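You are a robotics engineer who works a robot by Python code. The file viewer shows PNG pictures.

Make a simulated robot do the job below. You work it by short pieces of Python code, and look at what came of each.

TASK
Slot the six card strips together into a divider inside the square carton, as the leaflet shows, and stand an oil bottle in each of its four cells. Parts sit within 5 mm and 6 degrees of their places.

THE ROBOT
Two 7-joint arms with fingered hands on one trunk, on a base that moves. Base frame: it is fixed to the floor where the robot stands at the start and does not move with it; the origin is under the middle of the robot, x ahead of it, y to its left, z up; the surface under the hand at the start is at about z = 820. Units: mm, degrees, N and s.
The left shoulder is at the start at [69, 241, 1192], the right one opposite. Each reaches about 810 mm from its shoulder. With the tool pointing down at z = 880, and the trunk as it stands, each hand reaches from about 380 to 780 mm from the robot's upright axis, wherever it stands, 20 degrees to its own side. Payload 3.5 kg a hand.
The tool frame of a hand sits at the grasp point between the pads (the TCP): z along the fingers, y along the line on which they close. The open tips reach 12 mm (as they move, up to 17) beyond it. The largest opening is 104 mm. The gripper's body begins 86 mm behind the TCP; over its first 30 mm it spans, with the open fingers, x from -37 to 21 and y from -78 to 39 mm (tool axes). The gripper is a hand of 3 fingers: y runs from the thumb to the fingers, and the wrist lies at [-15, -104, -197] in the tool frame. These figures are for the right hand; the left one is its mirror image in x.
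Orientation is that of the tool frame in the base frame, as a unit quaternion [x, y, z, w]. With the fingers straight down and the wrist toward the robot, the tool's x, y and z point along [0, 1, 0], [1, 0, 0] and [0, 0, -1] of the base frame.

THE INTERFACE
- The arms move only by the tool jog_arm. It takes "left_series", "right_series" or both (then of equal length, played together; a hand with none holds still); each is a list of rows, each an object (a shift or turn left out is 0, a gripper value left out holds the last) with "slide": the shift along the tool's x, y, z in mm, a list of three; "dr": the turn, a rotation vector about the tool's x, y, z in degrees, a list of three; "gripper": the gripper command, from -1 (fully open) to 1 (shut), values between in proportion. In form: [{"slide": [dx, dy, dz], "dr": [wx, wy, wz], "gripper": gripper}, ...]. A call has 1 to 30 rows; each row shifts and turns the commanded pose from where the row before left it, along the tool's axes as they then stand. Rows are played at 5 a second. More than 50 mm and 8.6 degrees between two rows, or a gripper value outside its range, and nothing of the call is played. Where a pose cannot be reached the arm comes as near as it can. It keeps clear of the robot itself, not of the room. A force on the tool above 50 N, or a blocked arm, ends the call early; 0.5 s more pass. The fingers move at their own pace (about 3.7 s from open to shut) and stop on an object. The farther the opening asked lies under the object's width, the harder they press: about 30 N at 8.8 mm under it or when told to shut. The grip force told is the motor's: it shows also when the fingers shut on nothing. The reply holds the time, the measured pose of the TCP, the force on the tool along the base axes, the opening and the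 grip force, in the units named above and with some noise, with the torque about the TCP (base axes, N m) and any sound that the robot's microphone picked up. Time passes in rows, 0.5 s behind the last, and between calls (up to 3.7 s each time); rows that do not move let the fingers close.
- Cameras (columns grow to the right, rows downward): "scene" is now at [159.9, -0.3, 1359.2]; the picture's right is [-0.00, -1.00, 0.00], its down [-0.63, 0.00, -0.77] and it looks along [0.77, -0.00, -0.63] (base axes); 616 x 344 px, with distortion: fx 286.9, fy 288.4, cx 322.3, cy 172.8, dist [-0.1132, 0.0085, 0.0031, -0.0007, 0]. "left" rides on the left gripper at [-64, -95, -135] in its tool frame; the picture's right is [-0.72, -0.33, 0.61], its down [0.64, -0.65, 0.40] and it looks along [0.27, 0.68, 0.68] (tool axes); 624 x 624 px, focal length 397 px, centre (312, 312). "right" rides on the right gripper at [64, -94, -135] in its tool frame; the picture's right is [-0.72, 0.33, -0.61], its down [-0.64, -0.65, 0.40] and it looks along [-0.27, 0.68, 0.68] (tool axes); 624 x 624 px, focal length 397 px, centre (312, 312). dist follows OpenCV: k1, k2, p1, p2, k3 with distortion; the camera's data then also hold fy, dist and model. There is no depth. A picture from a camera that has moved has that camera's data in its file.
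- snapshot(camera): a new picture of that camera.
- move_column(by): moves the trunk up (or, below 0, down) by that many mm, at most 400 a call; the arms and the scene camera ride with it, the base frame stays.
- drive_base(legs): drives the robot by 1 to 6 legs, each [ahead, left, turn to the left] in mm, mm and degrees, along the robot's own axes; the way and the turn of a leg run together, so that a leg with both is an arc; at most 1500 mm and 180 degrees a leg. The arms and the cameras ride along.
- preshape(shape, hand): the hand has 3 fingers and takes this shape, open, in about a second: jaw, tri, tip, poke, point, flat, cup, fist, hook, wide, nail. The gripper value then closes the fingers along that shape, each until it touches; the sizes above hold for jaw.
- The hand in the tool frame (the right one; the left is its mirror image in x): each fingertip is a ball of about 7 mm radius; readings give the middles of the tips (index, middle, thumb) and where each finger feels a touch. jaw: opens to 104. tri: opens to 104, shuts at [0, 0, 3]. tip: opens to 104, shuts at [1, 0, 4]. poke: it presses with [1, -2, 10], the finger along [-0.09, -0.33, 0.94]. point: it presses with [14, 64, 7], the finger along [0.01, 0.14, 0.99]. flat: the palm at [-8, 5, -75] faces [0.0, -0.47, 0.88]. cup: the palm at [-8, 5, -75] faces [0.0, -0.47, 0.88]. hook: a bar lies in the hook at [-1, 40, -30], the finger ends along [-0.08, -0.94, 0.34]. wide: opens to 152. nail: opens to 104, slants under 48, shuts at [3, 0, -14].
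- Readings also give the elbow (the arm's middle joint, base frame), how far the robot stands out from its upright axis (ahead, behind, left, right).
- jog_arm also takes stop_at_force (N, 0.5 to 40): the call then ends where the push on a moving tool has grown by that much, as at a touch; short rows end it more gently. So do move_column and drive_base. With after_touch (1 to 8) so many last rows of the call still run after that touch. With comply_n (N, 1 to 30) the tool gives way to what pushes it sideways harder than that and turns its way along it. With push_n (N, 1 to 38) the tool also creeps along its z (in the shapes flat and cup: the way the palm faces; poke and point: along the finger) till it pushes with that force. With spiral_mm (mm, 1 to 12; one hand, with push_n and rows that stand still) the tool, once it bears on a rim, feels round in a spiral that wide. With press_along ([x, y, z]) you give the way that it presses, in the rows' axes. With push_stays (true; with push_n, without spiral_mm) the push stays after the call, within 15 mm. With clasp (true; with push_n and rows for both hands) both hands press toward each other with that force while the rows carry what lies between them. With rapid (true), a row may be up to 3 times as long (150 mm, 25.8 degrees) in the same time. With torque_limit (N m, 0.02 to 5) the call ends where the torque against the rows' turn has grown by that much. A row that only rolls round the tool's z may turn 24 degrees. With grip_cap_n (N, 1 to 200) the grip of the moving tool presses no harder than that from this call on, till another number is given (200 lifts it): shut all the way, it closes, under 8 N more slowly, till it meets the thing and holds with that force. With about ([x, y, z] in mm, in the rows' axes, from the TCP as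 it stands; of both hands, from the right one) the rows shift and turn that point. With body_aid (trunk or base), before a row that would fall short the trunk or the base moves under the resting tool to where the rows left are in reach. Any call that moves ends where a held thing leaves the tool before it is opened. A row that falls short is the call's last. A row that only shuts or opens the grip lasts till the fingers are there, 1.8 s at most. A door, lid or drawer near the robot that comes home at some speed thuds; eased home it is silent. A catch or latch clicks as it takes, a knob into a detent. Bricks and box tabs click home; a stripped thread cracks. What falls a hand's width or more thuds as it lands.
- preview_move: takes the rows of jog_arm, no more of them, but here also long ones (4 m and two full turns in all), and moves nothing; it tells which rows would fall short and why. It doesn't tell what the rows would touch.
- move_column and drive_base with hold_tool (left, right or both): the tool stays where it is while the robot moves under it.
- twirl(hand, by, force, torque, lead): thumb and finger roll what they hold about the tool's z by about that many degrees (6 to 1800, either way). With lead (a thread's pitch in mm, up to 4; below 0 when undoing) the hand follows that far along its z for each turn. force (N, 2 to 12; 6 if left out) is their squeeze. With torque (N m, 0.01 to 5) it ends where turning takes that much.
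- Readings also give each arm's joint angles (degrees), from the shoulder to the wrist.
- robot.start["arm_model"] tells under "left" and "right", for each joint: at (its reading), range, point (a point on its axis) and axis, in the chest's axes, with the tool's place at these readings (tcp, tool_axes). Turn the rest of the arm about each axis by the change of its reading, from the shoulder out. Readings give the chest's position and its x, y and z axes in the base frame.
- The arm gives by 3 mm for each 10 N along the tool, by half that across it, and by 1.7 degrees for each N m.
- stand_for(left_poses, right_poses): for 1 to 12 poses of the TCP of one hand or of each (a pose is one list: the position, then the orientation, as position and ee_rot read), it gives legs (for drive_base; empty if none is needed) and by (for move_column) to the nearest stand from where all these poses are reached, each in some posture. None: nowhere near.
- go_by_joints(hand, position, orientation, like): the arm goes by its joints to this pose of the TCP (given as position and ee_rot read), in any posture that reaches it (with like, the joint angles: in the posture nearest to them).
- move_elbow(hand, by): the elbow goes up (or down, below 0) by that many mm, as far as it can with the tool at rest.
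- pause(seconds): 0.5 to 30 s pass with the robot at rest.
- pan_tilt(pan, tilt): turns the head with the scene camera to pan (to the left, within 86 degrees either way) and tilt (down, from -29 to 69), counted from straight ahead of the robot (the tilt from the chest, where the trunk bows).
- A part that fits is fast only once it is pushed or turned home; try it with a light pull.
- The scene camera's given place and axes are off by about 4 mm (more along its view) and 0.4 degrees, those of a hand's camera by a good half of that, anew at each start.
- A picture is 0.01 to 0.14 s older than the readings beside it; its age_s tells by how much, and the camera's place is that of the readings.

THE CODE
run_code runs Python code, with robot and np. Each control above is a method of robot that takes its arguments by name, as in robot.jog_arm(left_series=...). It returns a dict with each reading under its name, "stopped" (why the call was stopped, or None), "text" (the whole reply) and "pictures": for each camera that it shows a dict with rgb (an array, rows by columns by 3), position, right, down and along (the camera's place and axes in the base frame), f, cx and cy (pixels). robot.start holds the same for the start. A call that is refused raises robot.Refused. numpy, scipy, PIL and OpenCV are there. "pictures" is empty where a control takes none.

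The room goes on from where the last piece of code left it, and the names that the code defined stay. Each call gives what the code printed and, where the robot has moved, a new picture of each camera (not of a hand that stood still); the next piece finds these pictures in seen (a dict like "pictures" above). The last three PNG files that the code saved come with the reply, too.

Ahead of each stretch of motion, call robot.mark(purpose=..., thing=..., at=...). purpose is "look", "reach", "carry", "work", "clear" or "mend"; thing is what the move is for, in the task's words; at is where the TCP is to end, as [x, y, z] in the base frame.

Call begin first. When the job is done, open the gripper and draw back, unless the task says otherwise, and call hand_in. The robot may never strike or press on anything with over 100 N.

Request:
begin()

```text
The code runs in /workdir/runs/start0.
t: 0.0
left_position: [521.2, 223.3, 1065.9]
left_ee_rot: [0.707, 0.707, 0.0, 0.0]
left_contact_force: [0.1, -0.1, 0.0]
left_ft_torque: [0.03, -0.03, 0.0]
left_grip_width: 103.7
left_grasp_force: 0.1
left_shape: jaw
left_fingertips: [[-5.5, 58.5, 2.9], [11.2, 58.4, 4.3], [0.4, -58.2, 2.0]]
left_joint angles: [61.0, 30.0, -24.2, 116.4, 37.5, -114.9, 36.5]
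left_elbow: [297.3, 379.6, 1055.7]
right_position: [424.6, -207.1, 1032.8]
right_ee_rot: [0.707, 0.707, 0.0, 0.0]
right_contact_force: [0.1, -0.1, -0.1]
right_ft_torque: [0.0, -0.03, 0.04]
right_grip_width: 103.7
right_grasp_force: 0.0
right_shape: jaw
right_fingertips: [[5.4, 58.6, 2.7], [-11.3, 59.0, 5.5], [0.2, -59.1, 2.1]]
right_joint angles: [67.1, 51.4, -45.7, 139.6, -126.1, 106.0, -113.1]
right_elbow: [256.8, -461.6, 1102.7]
trunk travel left (down, up): [-289.0, 465.0]
robot x, y, heading: [2.7, -1.8, -0.0]
stands out: [597.0, 240.0, 453.0, 537.0]
chest position: [50.1, 0.3, 1194.3]
chest axes: [[0.9906, 0.0, -0.1364], [0.0, 1.0, 0.0], [0.1364, 0.0, 0.9906]]
head pan, tilt: [-0.2, 39.2]
at 0 s; pictures: scene, right, left
```

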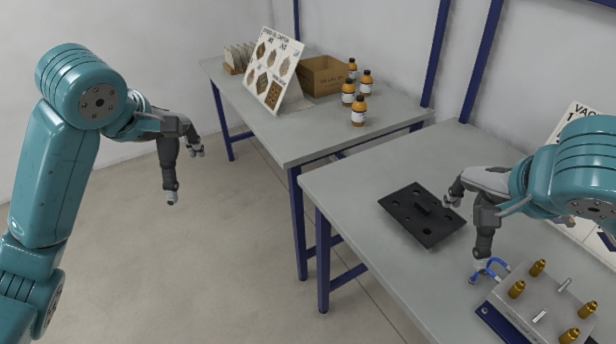

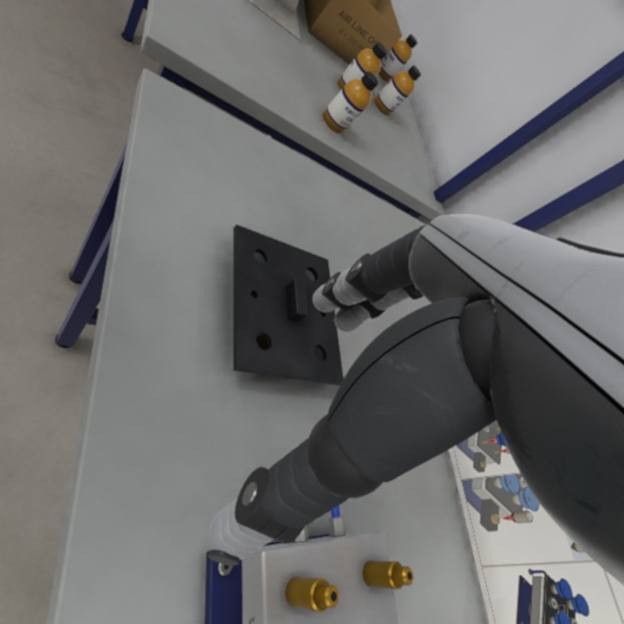

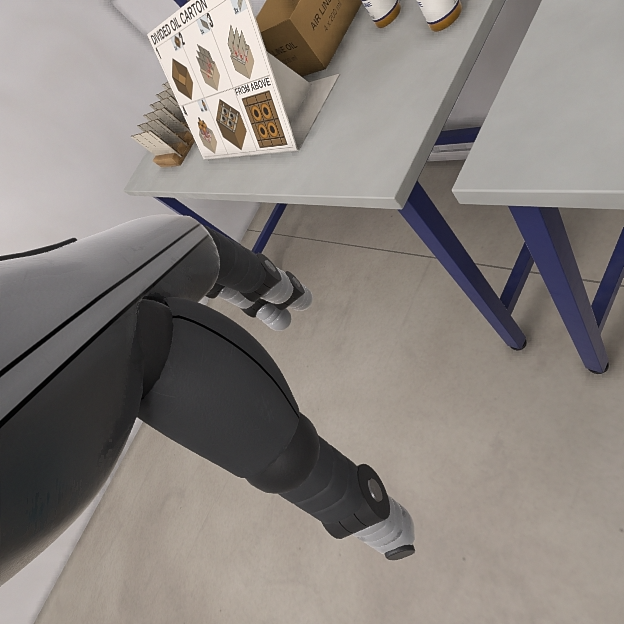

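```python
import numpy as np, cv2, json
from PIL import Image
s=robot.start
print(s.keys())
for k,v in s['pictures'].items():
    print(k,{a:(b if a!='rgb' else b.shape) for a,b in v.items()})
print(s['arm_model'])
def crop(p,box,sc=4,name='c.png'):
    im=Image.fromarray(p['rgb']).crop(box)
    im=im.resize((int(im.width*sc),int(im.height*sc)),Image.LANCZOS); im.save(name)
crop(s['pictures']['scene'],(190,10,440,170),5,'a.png')
crop(s['pictures']['left'],(110,0,380,200),5,'b.png')
import os; print(os.getcwd(), os.listdir('.'))
```

```text
dict_keys(['stopped', 'text', 't', 'left_position', 'left_ee_rot', 'left_contact_force', 'left_ft_torque', 'left_grip_width', 'left_grasp_force', 'left_shape', 'left_fingertips', 'left_joint angles', 'left_elbow', 'right_position', 'right_ee_rot', 'right_contact_force', 'right_ft_torque', 'right_grip_width', 'right_grasp_force', 'right_shape', 'right_fingertips', 'right_joint angles', 'right_elbow', 'trunk travel left (down, up)', 'robot x, y, heading', 'stands out', 'chest position', 'chest axes', 'head pan, tilt', 'pictures', 'arm_model'])
scene {'position': array([ 1.5990e+02, -3.0000e-01,  1.3592e+03]), 'right': array([-0.0028, -1.    ,  0.    ]), 'down': array([-0.6323,  0.0018, -0.7747]), 'along': array([ 0.7747, -0.0022, -0.6323]), 'f': 286.9, 'cx': 322.3, 'cy': 172.8, 'fy': 288.4, 'dist': array([-0.1132,  0.0085,  0.0031, -0.0007,  0.    ]), 'model': 'radial', 'age_s': 0.044, 'rgb': (344, 616, 3)}
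right {'position': array([ 329.9, -143. , 1169.7]), 'right': array([ 0.3258, -0.7192,  0.6136]), 'down': array([-0.653 , -0.6405, -0.4041]), 'along': array([ 0.6837, -0.269 , -0.6784]), 'f': 397.2, 'cx': 312.0, 'cy': 312.0, 'age_s': 0.031, 'rgb': (624, 624, 3)}
left {'position': array([ 427.2,  159.7, 1200.9]), 'right': array([-0.3251, -0.7189, -0.6144]), 'down': array([-0.6537,  0.6403, -0.4033]), 'along': array([ 0.6834,  0.2705, -0.6781]), 'f': 397.2, 'cx': 312.0, 'cy': 312.0, 'age_s': 0.035, 'rgb': (624, 624, 3)}
{'left': {'at': [60.97, 30.03, -24.17, 116.41, 37.51, -114.88, 36.54], 'range': [[-66.0, 170.0], [-23.0, 147.0], [-147.0, 147.0], [2.0, 144.0], [-164.0, 164.0], [-115.0, 115.0], [-172.0, 172.0]], 'point': [[20.0, 173.5, 0.0], [20.0, 240.5, 0.0], [88.5, 285.8, -38.0], [266.2, 381.3, -106.6], [313.2, 341.5, -36.2], [354.9, 239.2, 117.6], [393.7, 239.2, 78.6]], 'axis': [[0.0, -1.0, 0.0], [0.4853, 0.0, 0.8744], [-0.757, -0.5004, 0.4201], [0.2005, -0.7899, -0.5796], [-0.2202, 0.5401, -0.8123], [-0.4222, -0.8034, -0.4198], [-0.7051, 0.0, 0.7091]], 'slides': [False, False, False, False, False, False, False], 'tcp': [485.3, 224.1, -63.6], 'tool_axes': [[0.0, 1.0, 0.0], [0.9907, 0.0, 0.1364], [0.1364, 0.0, -0.9907]]}, 'right': {'at': [67.1, 51.4, -45.67, 139.56, -126.14, 105.99, -113.08], 'range': [[-66.0, 170.0], [-23.0, 147.0], [-147.0, 147.0], [2.0, 144.0], [-164.0, 164.0], [-115.0, 115.0], [-172.0, 172.0]], 'point': [[20.0, -173.5, 0.0], [20.0, -240.5, 0.0], [72.0, -311.2, -22.0], [216.0, -463.4, -61.0], [250.4, -389.4, -15.1], [264.2, -222.0, 72.2], [303.0, -222.0, 33.2]], 'axis': [[0.0, -1.0, 0.0], [-0.3892, 0.0, -0.9212], [0.5748, -0.7815, -0.2428], [-0.2246, -0.436, 0.8715], [0.0731, 0.8843, 0.4612], [-0.6523, 0.3922, -0.6486], [0.7051, 0.0, -0.7091]], 'slides':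 [False, False, False, False, False, False, False], 'tcp': [394.6, -206.9, -109.0], 'tool_axes': [[0.0002, 1.0, 0.0002], [0.9907, -0.0002, 0.1364], [0.1364, 0.0001, -0.9907]]}}
/workdir/runs/start0 ['now.json', '.link', '.new', 'a.png', '.mark', '.shown', 'printed.txt', 'pics', 'b.png']
at 0 s; pictures: a.png, b.png
```

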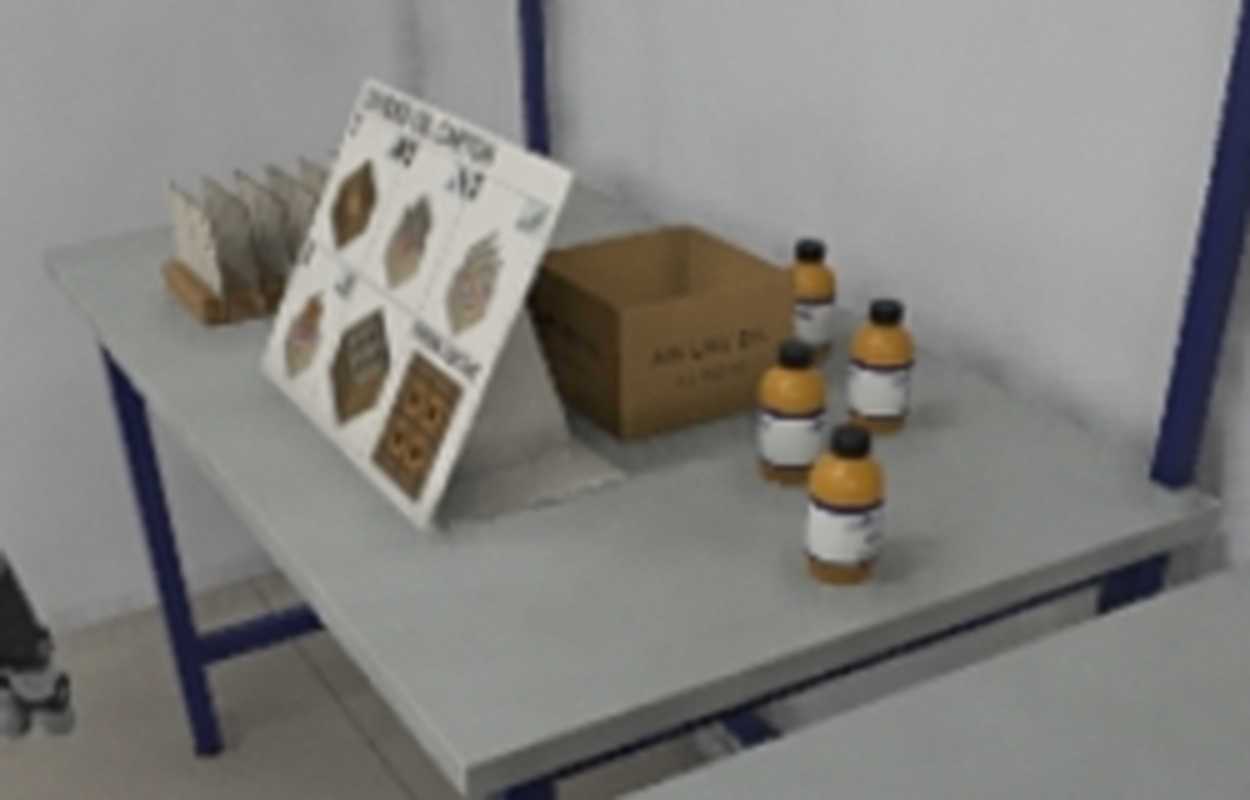

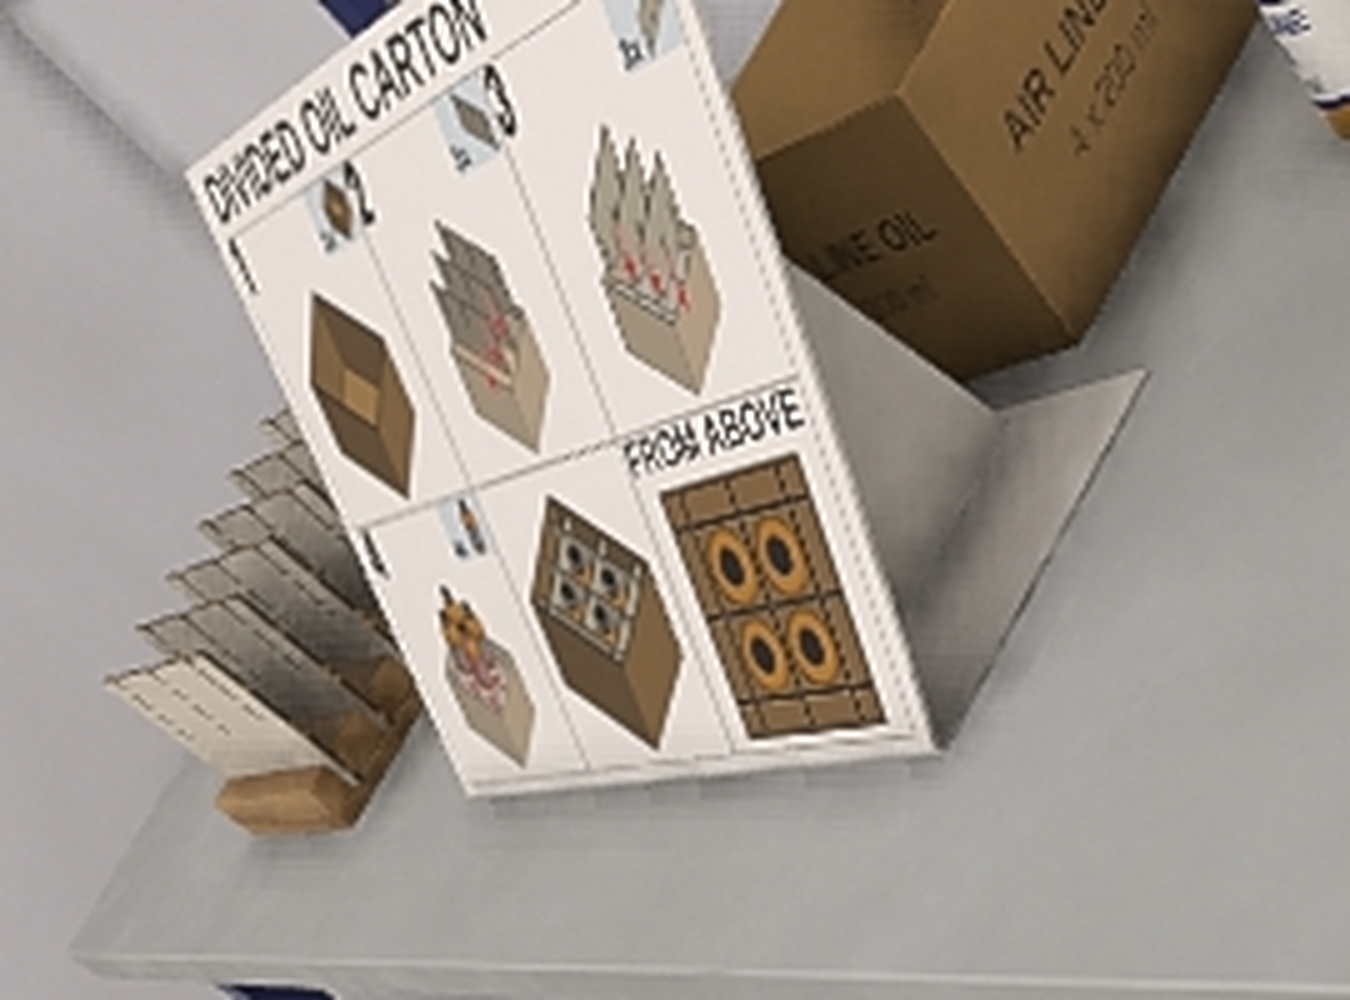

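```python
from scipy.spatial.transform import Rotation as Rot
np.set_printoptions(precision=1,suppress=True,linewidth=150)
def Kof(p): return np.array([[p['f'],0,p['cx']],[0,p.get('fy',p['f']),p['cy']],[0,0,1.]])
def Dof(p): return np.array(p['dist'],float) if p.get('dist') is not None else np.zeros(5)
def Rof(p): return np.stack([p['right'],p['down'],p['along']],1)
def ray(p,uv):
    n=cv2.undistortPointsIter(np.array([[uv]],float),Kof(p),Dof(p),None,None,(3,50,1e-9))[0,0]
    d=Rof(p)@np.array([n[0],n[1],1.]); return np.array(p['position'],float),d/np.linalg.norm(d)
def onz(p,uv,z):
    o,d=ray(p,uv); return o+d*(z-o[2])/d[2]
def proj(p,P):
    P=np.atleast_2d(np.array(P,float)); c=(P-p['position'])@Rof(p)
    uv,_=cv2.projectPoints(c,np.zeros(3),np.zeros(3),Kof(p),Dof(p)); return uv[:,0]
def tri(*obs):
    A=np.zeros((3,3));b=np.zeros(3);rs=[]
    for p,uv in obs:
        o,d=ray(p,uv);M=np.eye(3)-np.outer(d,d);A+=M;b+=M@o;rs.append((o,M))
    X=np.linalg.solve(A,b); return X,[round(float(np.linalg.norm(M@(X-o))),1) for o,M in rs]
P0=s['pictures'];sc=P0['scene'];L=P0['left'];R=P0['right']
print('corner',tri((sc,(283.5,164)),(L,(397,198)),(R,(145,37))))
print('corner2',tri((sc,(298,177)),(L,(454,191)),(R,(144,69))))
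print('far corner',tri((sc,(199,61)),(L,(125,189))))
for n,uv in dict(c1=(283.5,164),c2=(199,61),c3=(433,110),n1=(298,177),n2=(430,343),lf1=(276,116),lf2=(242,83),box=(315,97.5),b1=(358,124),b2=(348,104),b3=(366,94),rack=(232,75)).items(): print(n,onz(sc,uv,820))
print('boxcorner top',tri((sc,(314.4,72)),(L,(290,19))), 'bottom',tri((sc,(315,97.5)),(L,(325.5,68.5))))
print('leaf',tri((sc,(276,116)),(L,(298.5,150.5))),tri((sc,(242,83)),(L,(203.5,159))),tri((sc,(263.5,25.5)),(L,(147,34))))
```

```text
corner (array([883.7, 121.3, 805.4]), [0.5, 0.3, 0.3])
corner2 (array([801.3,  70.1, 822.8]), [2.4, 1.0, 2.1])
far corner (array([1793.6,  702.2,  855. ]), [2.6, 2.6])
c1 [863.8 117.8 820. ]
c2 [1911.6  755.4  820. ]
c3 [1235.6 -468.7  820. ]
n1 [801.5  68.9 820. ]
n2 [ 343.3 -193.3  820. ]
lf1 [1175.6  180.3  820. ]
lf2 [1527.8  396.3  820. ]
box [1346.4   28.6  820. ]
b1 [1110.6 -138.   820. ]
b2 [1281.3 -112.9  820. ]
b3 [1386.1 -203.2  820. ]
rack [1645.   477.3  820. ]
boxcorner top (array([1378.5,   29.9,  923.4]), [1.0, 1.0]) bottom (array([1386.9,   29.2,  799.2]), [2.2, 2.2])
leaf (array([1221.7,  188.4,  794.1]), [1.2, 1.2]) (array([1532.3,  397.5,  818.1]), [0.2, 0.2]) (array([1613.1,  273.1, 1071.2]), [1.4, 1.4])
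at 0 s; pictures: none, as the robot has not moved
```

```python
robot.mark(purpose="look",thing="floor on the way to the carton's table",at=s['left_position'])
r=robot.pan_tilt(pan=45,tilt=45)
print(r['text'])
```

```text
t: 1.5
left_position: [521.2, 223.3, 1065.9]
left_ee_rot: [0.707, 0.707, 0.0, 0.0]
left_contact_force: [-0.6, -0.7, 0.2]
left_ft_torque: [0.01, -0.02, 0.01]
left_grip_width: 103.7
left_grasp_force: 0.0
left_shape: jaw
left_fingertips: [[-5.5, 58.5, 2.9], [11.2, 58.4, 4.3], [0.4, -58.2, 2.0]]
left_joint angles: [61.0, 30.0, -24.2, 116.4, 37.5, -114.9, 36.5]
left_elbow: [297.3, 379.6, 1055.7]
right_position: [424.7, -207.1, 1032.8]
right_ee_rot: [0.707, 0.707, 0.0, 0.0]
right_contact_force: [-0.2, -0.1, 0.0]
right_ft_torque: [-0.02, -0.02, -0.01]
right_grip_width: 103.7
right_grasp_force: 0.1
right_shape: jaw
right_fingertips: [[5.4, 58.6, 2.7], [-11.3, 59.0, 5.5], [0.2, -59.1, 2.1]]
right_joint angles: [67.1, 51.4, -45.7, 139.6, -126.1, 106.0, -113.1]
right_elbow: [256.8, -461.6, 1102.7]
trunk travel left (down, up): [-289.0, 465.0]
robot x, y, heading: [2.7, -1.8, -0.0]
stands out: [597.0, 240.0, 454.0, 537.0]
chest position: [50.1, 0.3, 1194.3]
chest axes: [[0.9906, 0.0, -0.1364], [0.0, 1.0, 0.0], [0.1364, 0.0, 0.9906]]
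head pan, tilt: [45.0, 44.9]
at 2 s; pictures: scene
```

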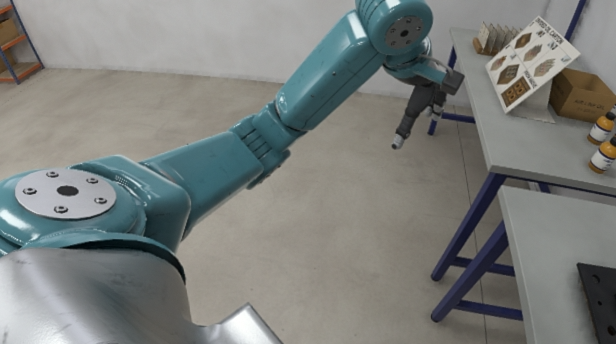

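```python
def brief(r,hands=('left','right')):
    print('t',r['t'],'stopped',r['stopped'],'base',r['robot x, y, heading'],'chest',r['chest position'],'trunk',r['trunk travel left (down, up)'])
    for h in hands:
        print(' ',h,r[h+'_position'],r[h+'_ee_rot'],'F',r[h+'_contact_force'],'T',r[h+'_ft_torque'],'w',r[h+'_grip_width'],'gf',r[h+'_grasp_force'],'q',r[h+'_joint angles'],'elb',r[h+'_elbow'])
    known=set(s.keys())
    for k in r:
        if k not in known: print('  ',k,r[k])
def arc_leg(cur,goal):
    th=np.radians(goal[2]-cur[2]);h=np.radians(cur[2])
    d=np.array([[np.cos(h),np.sin(h)],[-np.sin(h),np.cos(h)]])@(np.array(goal[:2])-np.array(cur[:2]))
    if abs(th)<1e-6: return [float(d[0]),float(d[1]),0.]
    V=np.array([[np.sin(th)/th,-(1-np.cos(th))/th],[(1-np.cos(th))/th,np.sin(th)/th]])
    a=np.linalg.solve(V,d); return [float(a[0]),float(a[1]),float(np.degrees(th))]
robot.mark(purpose="reach",thing="the table with the leaflet, carton and card strips",at=[1503,533,1066])
r=robot.pan_tilt(pan=0,tilt=35)
leg=arc_leg(r['robot x, y, heading'],[1060,875,-58.6]);print(leg)
r=robot.drive_base(legs=[leg]);brief(r)
```

```text
[515.1076216864734, 1339.6860974866772, -58.60000000000001]
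t 10.2 stopped None base [1049.1, 868.4, -58.4] chest [1077.6, 827.8, 1195.5] trunk [-289.0, 465.0]
  left [1514.5, 543.4, 1065.6] [0.963, 0.271, 0.001, 0.0] F [0.0, 0.6, -0.4] T [0.0, 0.0, 0.01] w 103.7 gf 0.1 q [61.0, 30.0, -24.2, 116.4, 37.5, -114.9, 36.5] elb [1533.0, 814.4, 1053.6]
  right [1098.8, 399.0, 1033.2] [0.962, 0.273, 0.001, 0.0] F [1.2, 0.4, 0.5] T [0.03, 0.0, 0.01] w 103.7 gf 0.0 q [67.1, 51.4, -45.7, 139.6, -126.1, 106.0, -113.1] elb [790.5, 408.1, 1104.7]
   cut short leg 1
at 10 s; pictures: scene, right, left
```

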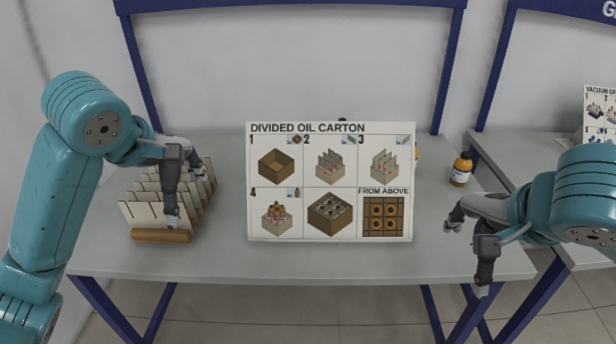

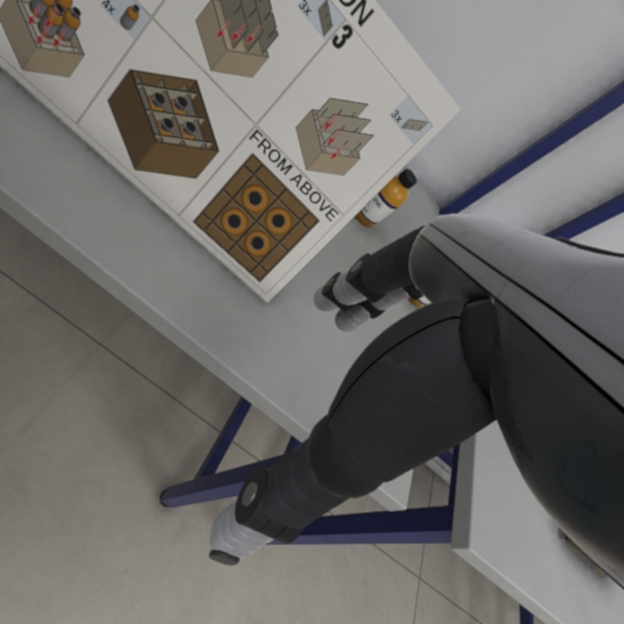

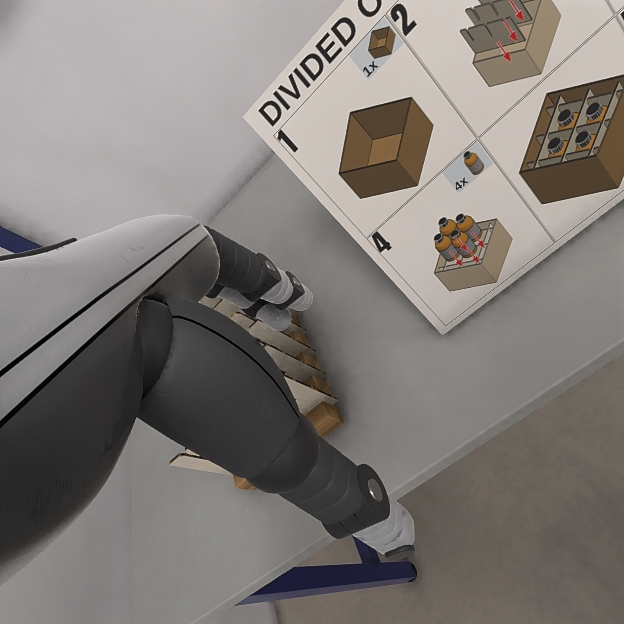

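```python
print(r['text'][-700:])
P1={k:seen[k] for k in seen};sc1,L1,R1=P1['scene'],P1['left'],P1['right']
def multi(cam,n=6):
    ps=[robot.snapshot(camera=cam)['pictures'][cam] for i in range(n)]
    p=dict(ps[-1]);p['rgb']=np.clip(np.mean([q['rgb'].astype(float) for q in ps],0)+.5,0,255).astype(np.uint8);return p
sc1=multi('scene');L1=multi('left');R1=multi('right')
TL=tri((sc1,(246,121.5)),(L1,(243,118)),(L,(147,34)));TR=tri((sc1,(415.5,121.5)),(R1,(460,109)),(sc,(304.6,44.5)))
BL=tri((sc1,(247,241)),(L1,(444,335)),(L,(203.5,159)));BR=tri((sc1,(412,242)),(R1,(267,302)),(L,(298.5,150.5)))
print(TL,TR,BL,BR)
def rect(p,O,ex,ey,w,h,ppm,interp=cv2.INTER_CUBIC):
    xs,ys=np.meshgrid(np.arange(int(w*ppm))/ppm,np.arange(int(h*ppm))/ppm)
    P=np.array(O)+xs[...,None]*np.array(ex)+ys[...,None]*np.array(ey)
    c=(P-p['position'])@Rof(p);x=c[...,0]/c[...,2];y=c[...,1]/c[...,2];k1,k2,p1,p2,k3=Dof(p);r2=x*x+y*y
    f=1+k1*r2+k2*r2*r2;xd=x*f+2*p1*x*y+p2*(r2+2*x*x);yd=y*f+p1*(r2+2*y*y)+2*p2*x*y;K=Kof(p)
    u=K[0,0]*xd+K[0,2];v=K[1,1]*yd+K[1,2];u[c[...,2]<=0]=-10
    return cv2.remap(p['rgb'],u.astype(np.float32),v.astype(np.float32),interp)
nrm=lambda v:np.array(v,float)/np.linalg.norm(v)
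ex=nrm(TR[0]-TL[0]);ey=nrm(BL[0]-TL[0])
Image.fromarray(rect(L1,TL[0],ex,ey,410,310,3.6)).save('a.png')
Image.fromarray(rect(R1,TL[0],ex,ey,410,310,3.6)).save('b.png')
crop(sc1,(100,130,240,260),8,'c.png')
```

```text
sition: [1098.8, 399.0, 1033.2]
right_ee_rot: [0.962, 0.273, 0.001, 0.0]
right_contact_force: [1.2, 0.4, 0.5]
right_ft_torque: [0.03, 0.0, 0.01]
right_grip_width: 103.7
right_grasp_force: 0.0
right_shape: jaw
right_fingertips: [[5.4, 58.6, 2.7], [-11.3, 59.0, 5.5], [0.2, -59.1, 2.1]]
right_joint angles: [67.1, 51.4, -45.7, 139.6, -126.1, 106.0, -113.1]
right_elbow: [790.5, 408.1, 1104.7]
trunk travel left (down, up): [-289.0, 465.0]
robot x, y, heading: [1049.1, 868.4, -58.4]
stands out: [597.0, 240.0, 453.0, 537.0]
chest position: [1077.6, 827.8, 1195.5]
chest axes: [[0.5179, -0.8445, -0.1366], [0.8525, 0.5227, 0.0002], [0.0712, -0.1166, 0.9906]]
head pan, tilt: [0.1, 35.0]
cut short: leg 1
(array([1639.6,  275.4, 1065.8]), [0.8, 1.5, 1.6]) (array([1277.6,   62.5, 1068.9]), [1.1, 0.3, 1.4]) (array([1561.1,  405.9,  806.4]), [3.7, 2.5, 2.6]) (array([1201.4,  187.7,  803.6]), [2.4, 2.6, 0.3])
at 10 s; pictures: a.png, b.png, c.png
```

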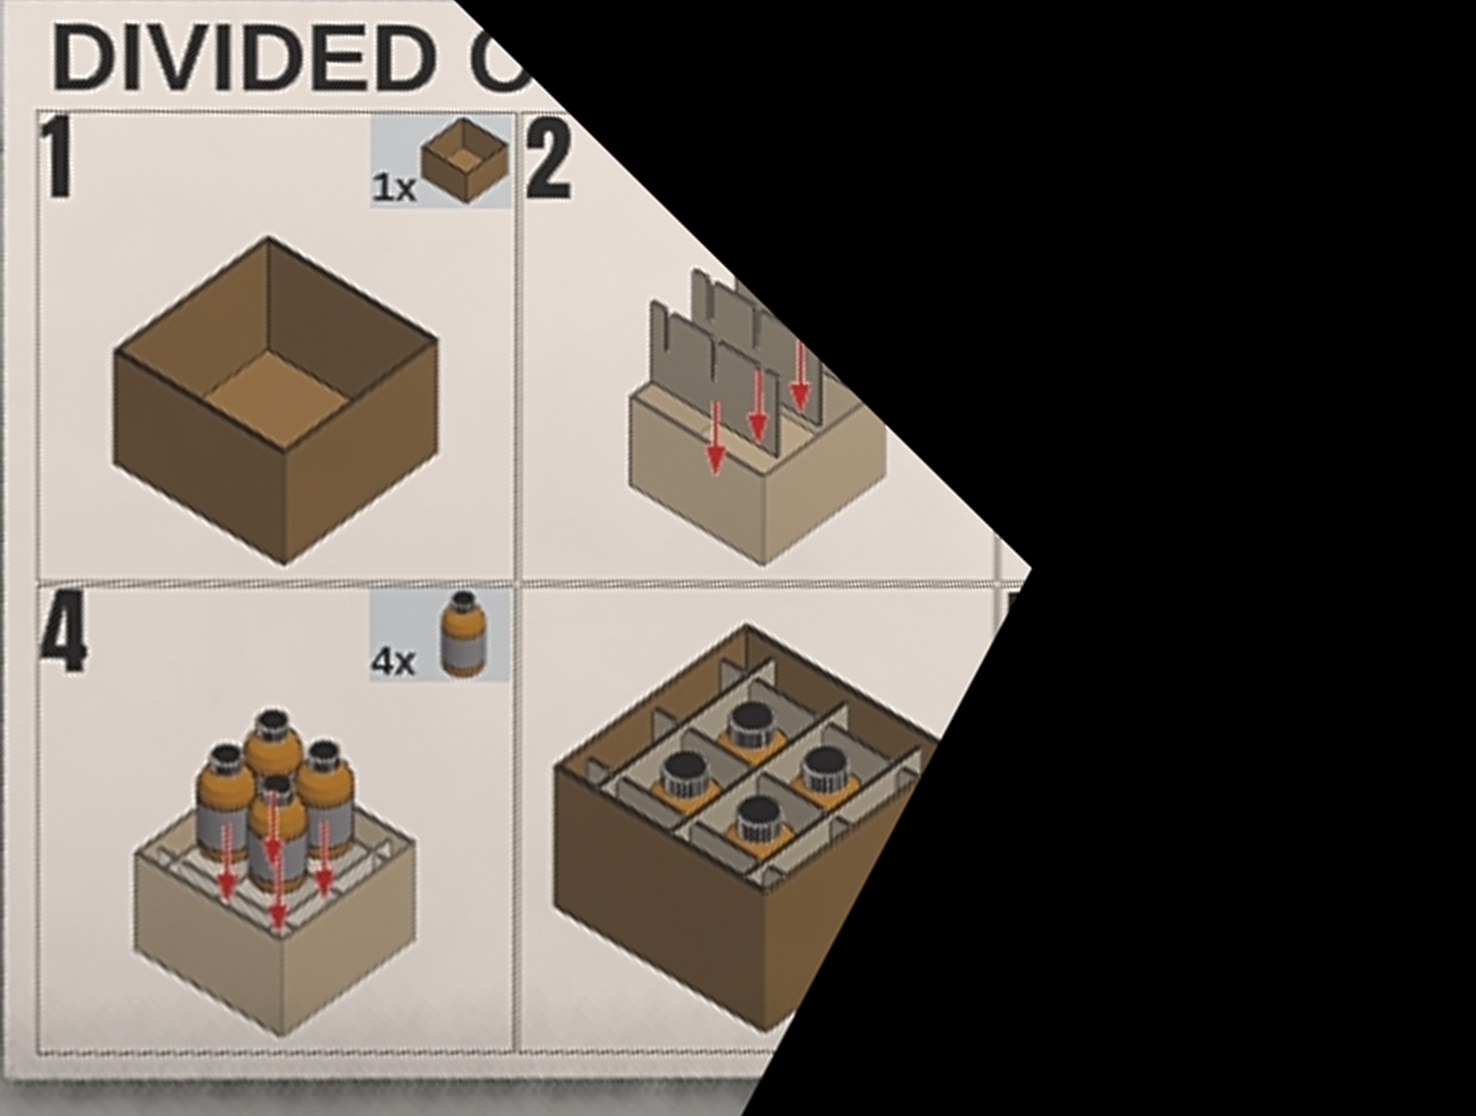

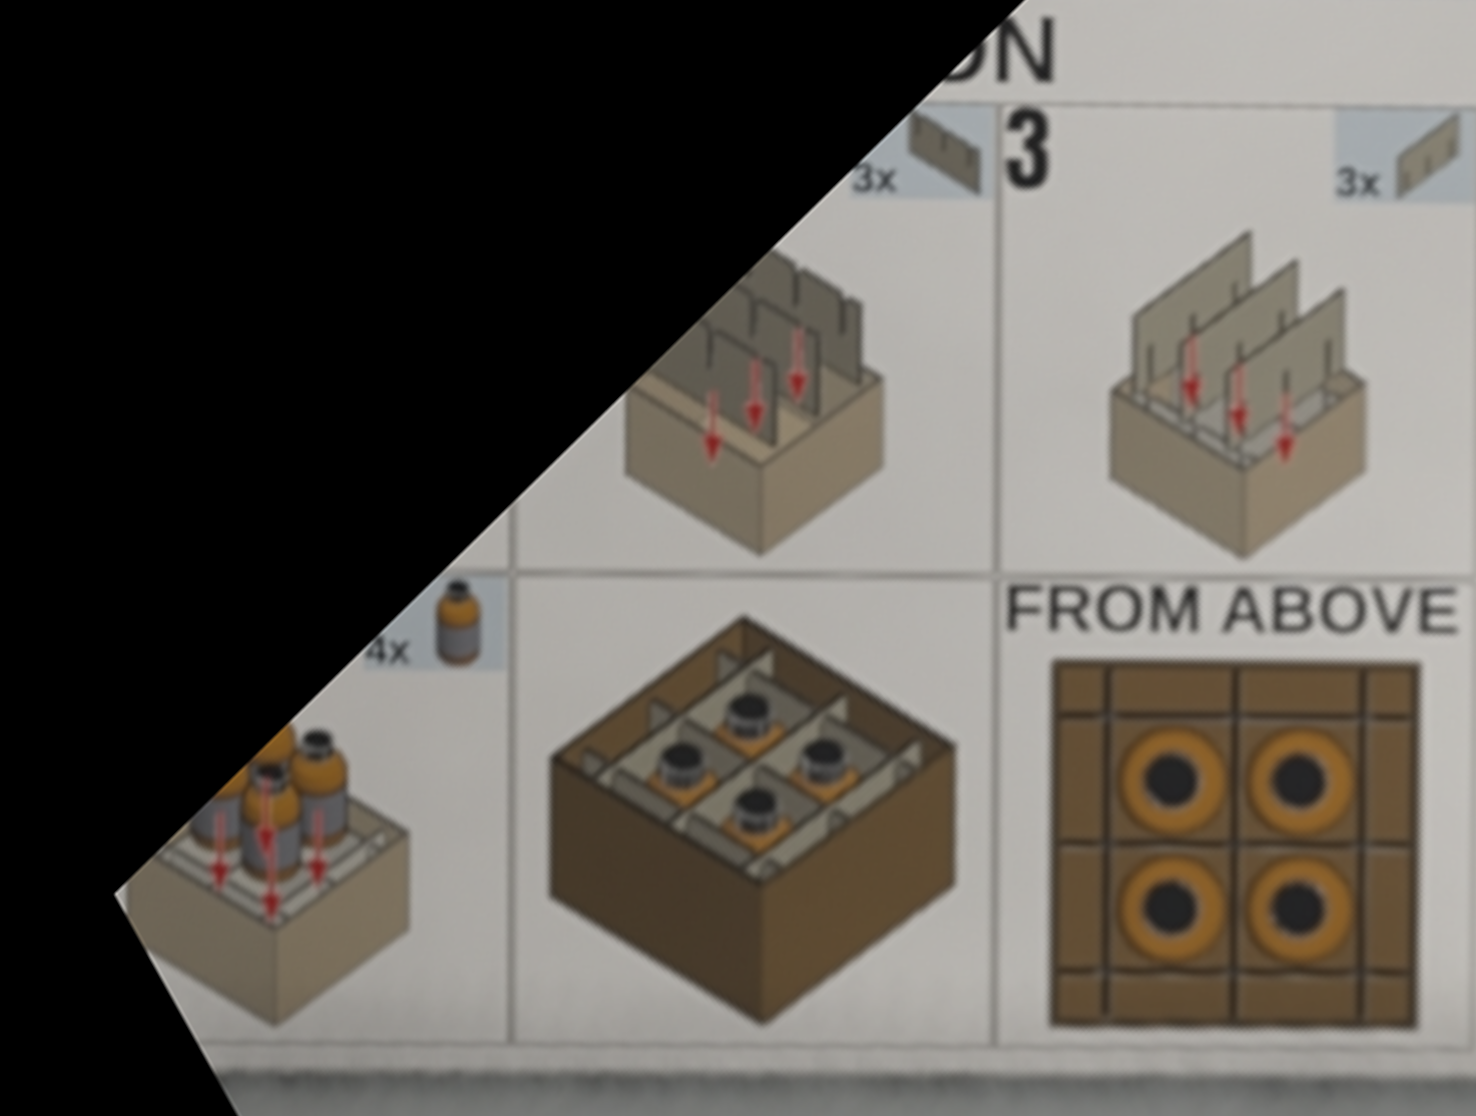

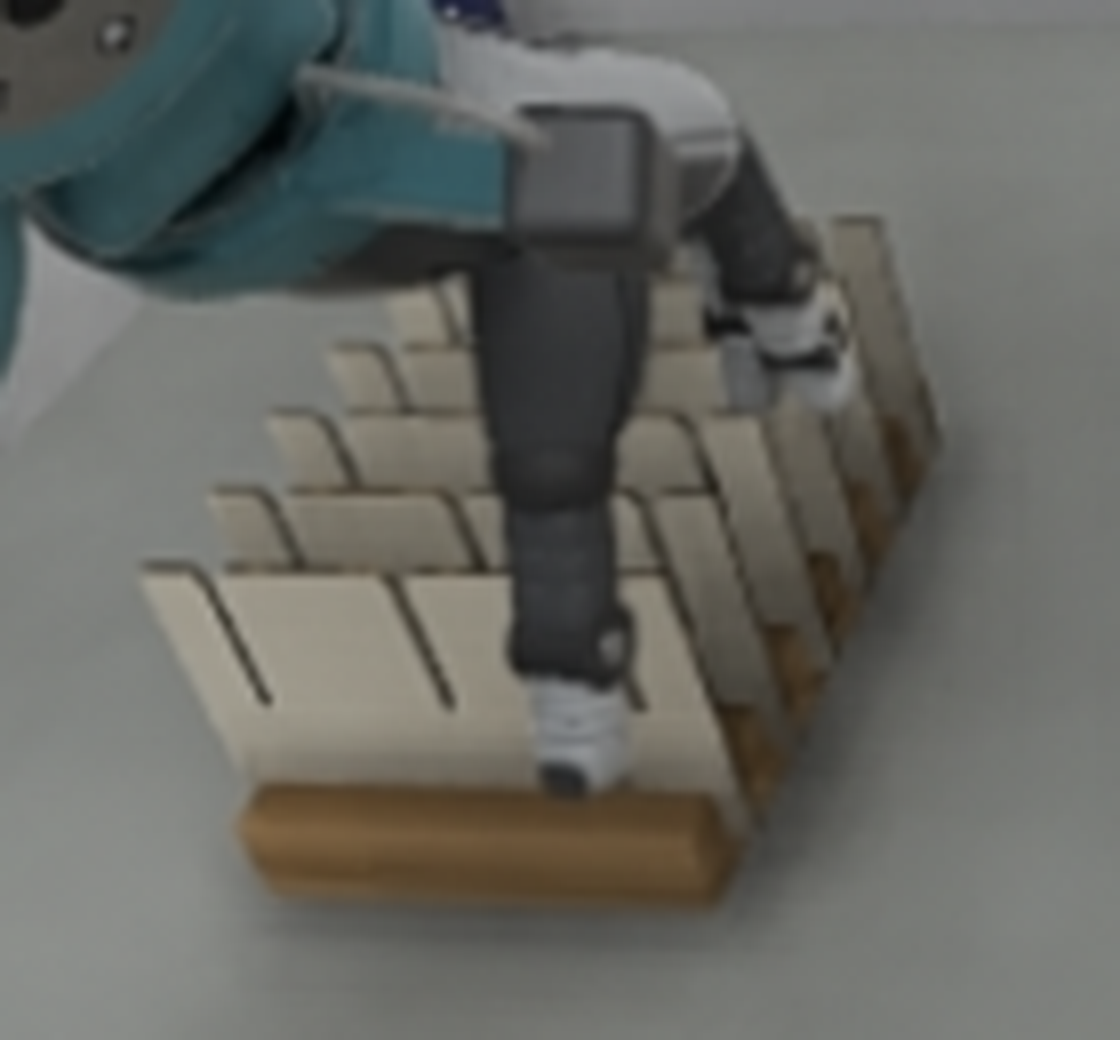

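```python
HW=np.radians(-58.4);RW=Rot.from_euler('z',HW).as_matrix();OW=np.array([883.7,121.3,0])
W=lambda P:(np.array(P,float)-OW)@RW
B=lambda P:np.array(P,float)@RW.T+OW
def toW(p):
    q=dict(p);q['position']=W(p['position'])
    for k in('right','down','along'):q[k]=np.array(p[k])@RW
    return q
for n,uv in dict(near=(314.4,72),left=(297,60),far=(328,55),right=(349,64)).items(): print(n,W(onz(sc,uv,923)))
print([W(x[0]) for x in (TL,TR,BL,BR)])
for uv in [(66,270),(537,274),(157,134),(443,135)]: print(W(onz(sc1,uv,805)))
print(W(tri((sc1,(537,274)),(sc,(283.5,164)),(L,(397,198)),(R,(145,37)))[0]))
for uv in [(140,568),(665,573),(210,490),(715,492),(268,413),(765,415),(325,345),(385,285),(885,218)]: print(W(onz(sc1,(100+uv[0]/8-.5,130+uv[1]/8-.5),915)))
print(W(tri((sc1,(117,200.5)),(L,(131,136)))[0]),W(tri((sc1,(182.6,201)),(L,(149,131)))[0]))
def Rdown(yaw): # tool y (thumb->fingers) at yaw in W
    a=np.radians(yaw);y=np.array([np.cos(a),np.sin(a),0]);z=np.array([0,0,-1.]);return np.stack([np.cross(y,z),y,z],1)
def poseB(p,Rm): return [float(x) for x in B(p)]+[float(x) for x in Rot.from_matrix(RW@Rm).as_quat()]
for yaw in (0,-45,-90):
    print(yaw,robot.stand_for(left_poses=[poseB([430,465,895],Rdown(yaw))]))
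```

```text
near [338.8 377.2 923. ]
left [352.9 566.3 923. ]
far [523.  554.9 923. ]
right [530.9 386.5 923. ]
[array([ 264.8,  724.6, 1065.8]), array([ 256.5,  304.6, 1068.9]), array([112.6, 726.1, 806.4]), array([109.9, 305.4, 803.6])]
[  -3.2 1177.5  805. ]
[ -6.3  16.9 805. ]
[ 718.7 1273.1  805. ]
[700.1  12.5 805. ]
[  2.1   8.  798.4]
[ 137.3 1060.   915. ]
[137.6 879.7 915. ]
[ 177.2 1058.1  915. ]
[177.4 878.9 915. ]
[ 219.9 1060.7  915. ]
[218.7 877.3 915. ]
[ 260.8 1061.2  915. ]
[ 299.7 1057.8  915. ]
[343.3 876.3 915. ]
[ 133.4 1054.7  920.7] [126.2 872.  925.7]
0 {'stopped': None, 'text': 'legs: [[375.0, -150.0, 0.0]]\nby: 0.0', 'legs': [[375.0, -150.0, 0.0]], 'by': 0.0, 'pictures': {}}
-45 {'stopped': None, 'text': 'legs: [[375.0, -75.0, 0.0]]\nby: -100.0', 'legs': [[375.0, -75.0, 0.0]], 'by': -100.0, 'pictures': {}}
-90 {'stopped': None, 'text': 'legs: [[375.0, -75.0, 0.0], [0.0, 0.0, -15.0]]\nby: -100.0', 'legs': [[375.0, -75.0, 0.0], [0.0, 0.0, -15.0]], 'by': -100.0, 'pictures': {}}
at 10 s; pictures: scene
```

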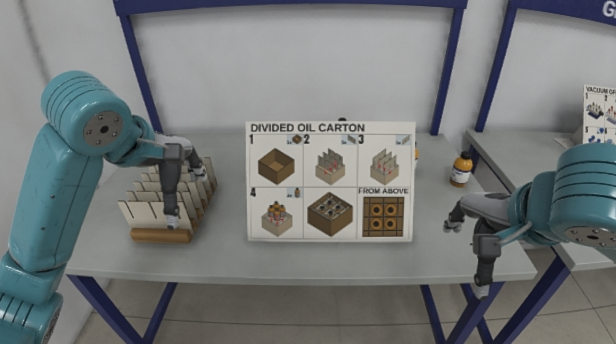

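```python
log=[s,r]
robot.mark(purpose="reach",thing="the carton behind the leaflet",at=[1514,543,1366])
r=robot.move_column(by=300);brief(r);log.append(r);print(r['chest axes'],r['stands out'],W(r['chest position']))
```

```text
t 14.5 stopped None base [1049.4, 868.5, -58.4] chest [1054.4, 868.5, 1493.6] trunk [-589.0, 165.0]
  left [1516.8, 542.9, 1364.2] [0.962, 0.272, -0.001, -0.001] F [-0.5, 0.1, 0.4] T [-0.01, 0.0, -0.01] w 103.7 gf 0.0 q [56.2, 25.8, -24.5, 104.6, 32.6, -109.6, 30.0] elb [1498.9, 832.7, 1360.4]
  right [1098.4, 399.2, 1333.3] [0.962, 0.273, 0.0, -0.001] F [0.3, 0.3, 0.2] T [0.0, -0.02, 0.0] w 103.7 gf 0.1 q [70.8, 52.9, -59.5, 129.3, -125.3, 95.4, -114.3] elb [768.0, 442.8, 1438.8]
[[0.5227, -0.8525, -0.0068], [0.8525, 0.5227, 0.0], [0.0035, -0.0058, 1.0]] [597.0, 240.0, 433.0, 537.0] [-547.   536.9 1493.6]
at 14 s; pictures: scene, right, left
```

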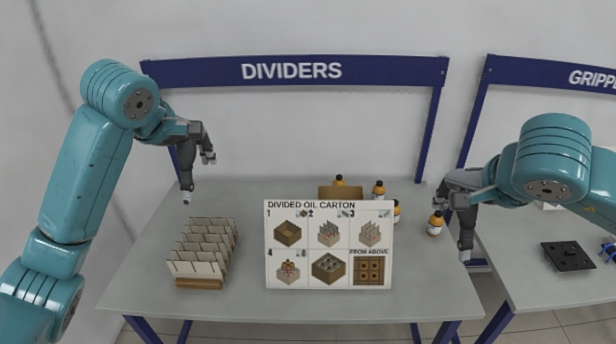

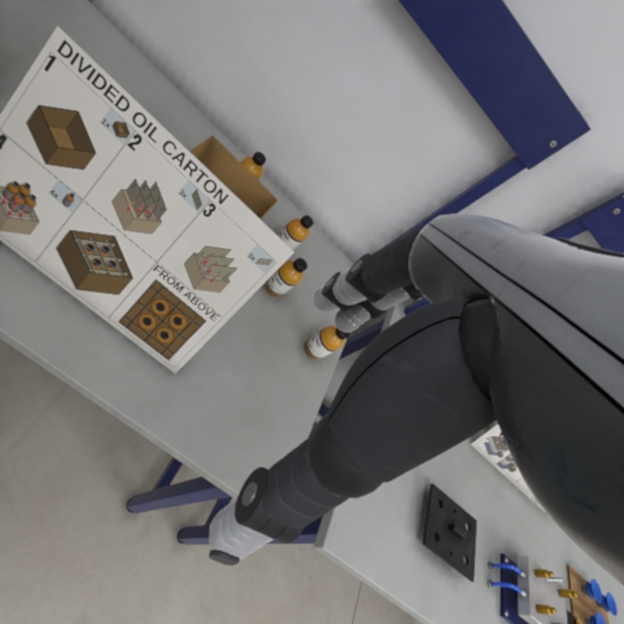

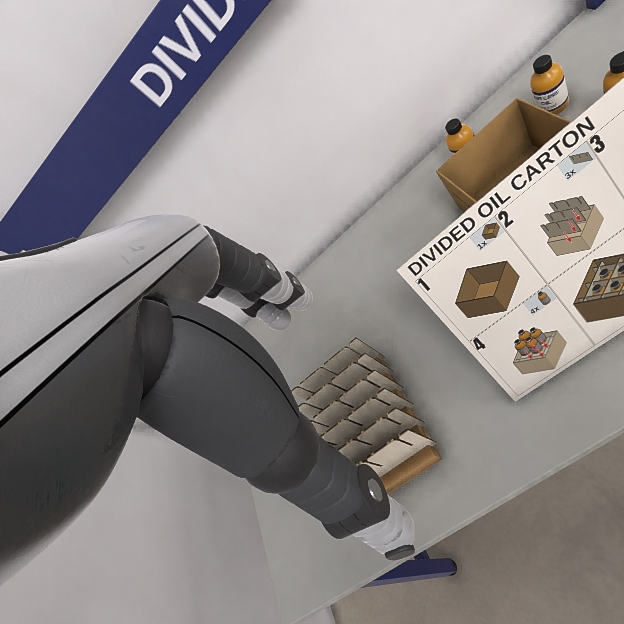

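```python
sc2,L2,R2=[toW(multi(c)) for c in ('scene','left','right')]
sc0w,L0w,R0w,sc1w,L1w,R1w=[toW(p) for p in (sc,L,R,sc1,L1,R1)]
crop(sc2,(155,205,250,300),10,'a.png');crop(L2,(285,325,455,495),7,'b.png');crop(L2,(424,40,624,230),6,'c.png')
print('bottle far',tri((sc2,(339,176.5)),(L2,(453,124)),(R2,(260,158)),(sc0w,(352,59))))
print('b',tri((sc2,(380,182.5)),(L2,(542,62)),(R2,(307,221.5)),(sc0w,(367,71))))
print('b',tri((sc2,(396,202)),(L2,(618,60)),(R2,(301,264.5)),(sc0w,(349,79.5))))
print('b',tri((sc2,(439,213)),(sc1w,(465,155)),(sc0w,(360,96.5)),(R0w,(371,80))))
print('carton',tri((sc2,(317.5,186.5)),(L2,(436.5,171)),(R2,(212,136))),tri((sc2,(362.5,186)),(L2,(517,98)),(R2,(277,200)),(sc0w,(349,64))))
print('sign',tri((sc2,(449,56)),(R2,(590,129))),tri((sc2,(444,86)),(R2,(528,168))))
```

```text
bottle far (array([601. , 457.8, 916.7]), [3.3, 4.0, 1.0, 0.8])
b (array([554.2, 283.3, 916.5]), [0.4, 2.2, 3.1, 1.0])
b (array([426.6, 242.1, 915.7]), [3.5, 3.7, 2.7, 0.6])
b (array([361.8,  84. , 913.2]), [3.2, 3.4, 2.7, 1.5])
carton (array([508.3, 552.8, 933.9]), [4.5, 3.1, 1.5]) (array([513.8, 366.8, 929.8]), [1.7, 1.4, 3.2, 2.4])
sign (array([ 743.6,   14.4, 1417.5]), [2.3, 2.3]) (array([ 710. ,   27.6, 1300.4]), [1.2, 1.2])
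at 14 s; pictures: a.png, b.png, c.png
```

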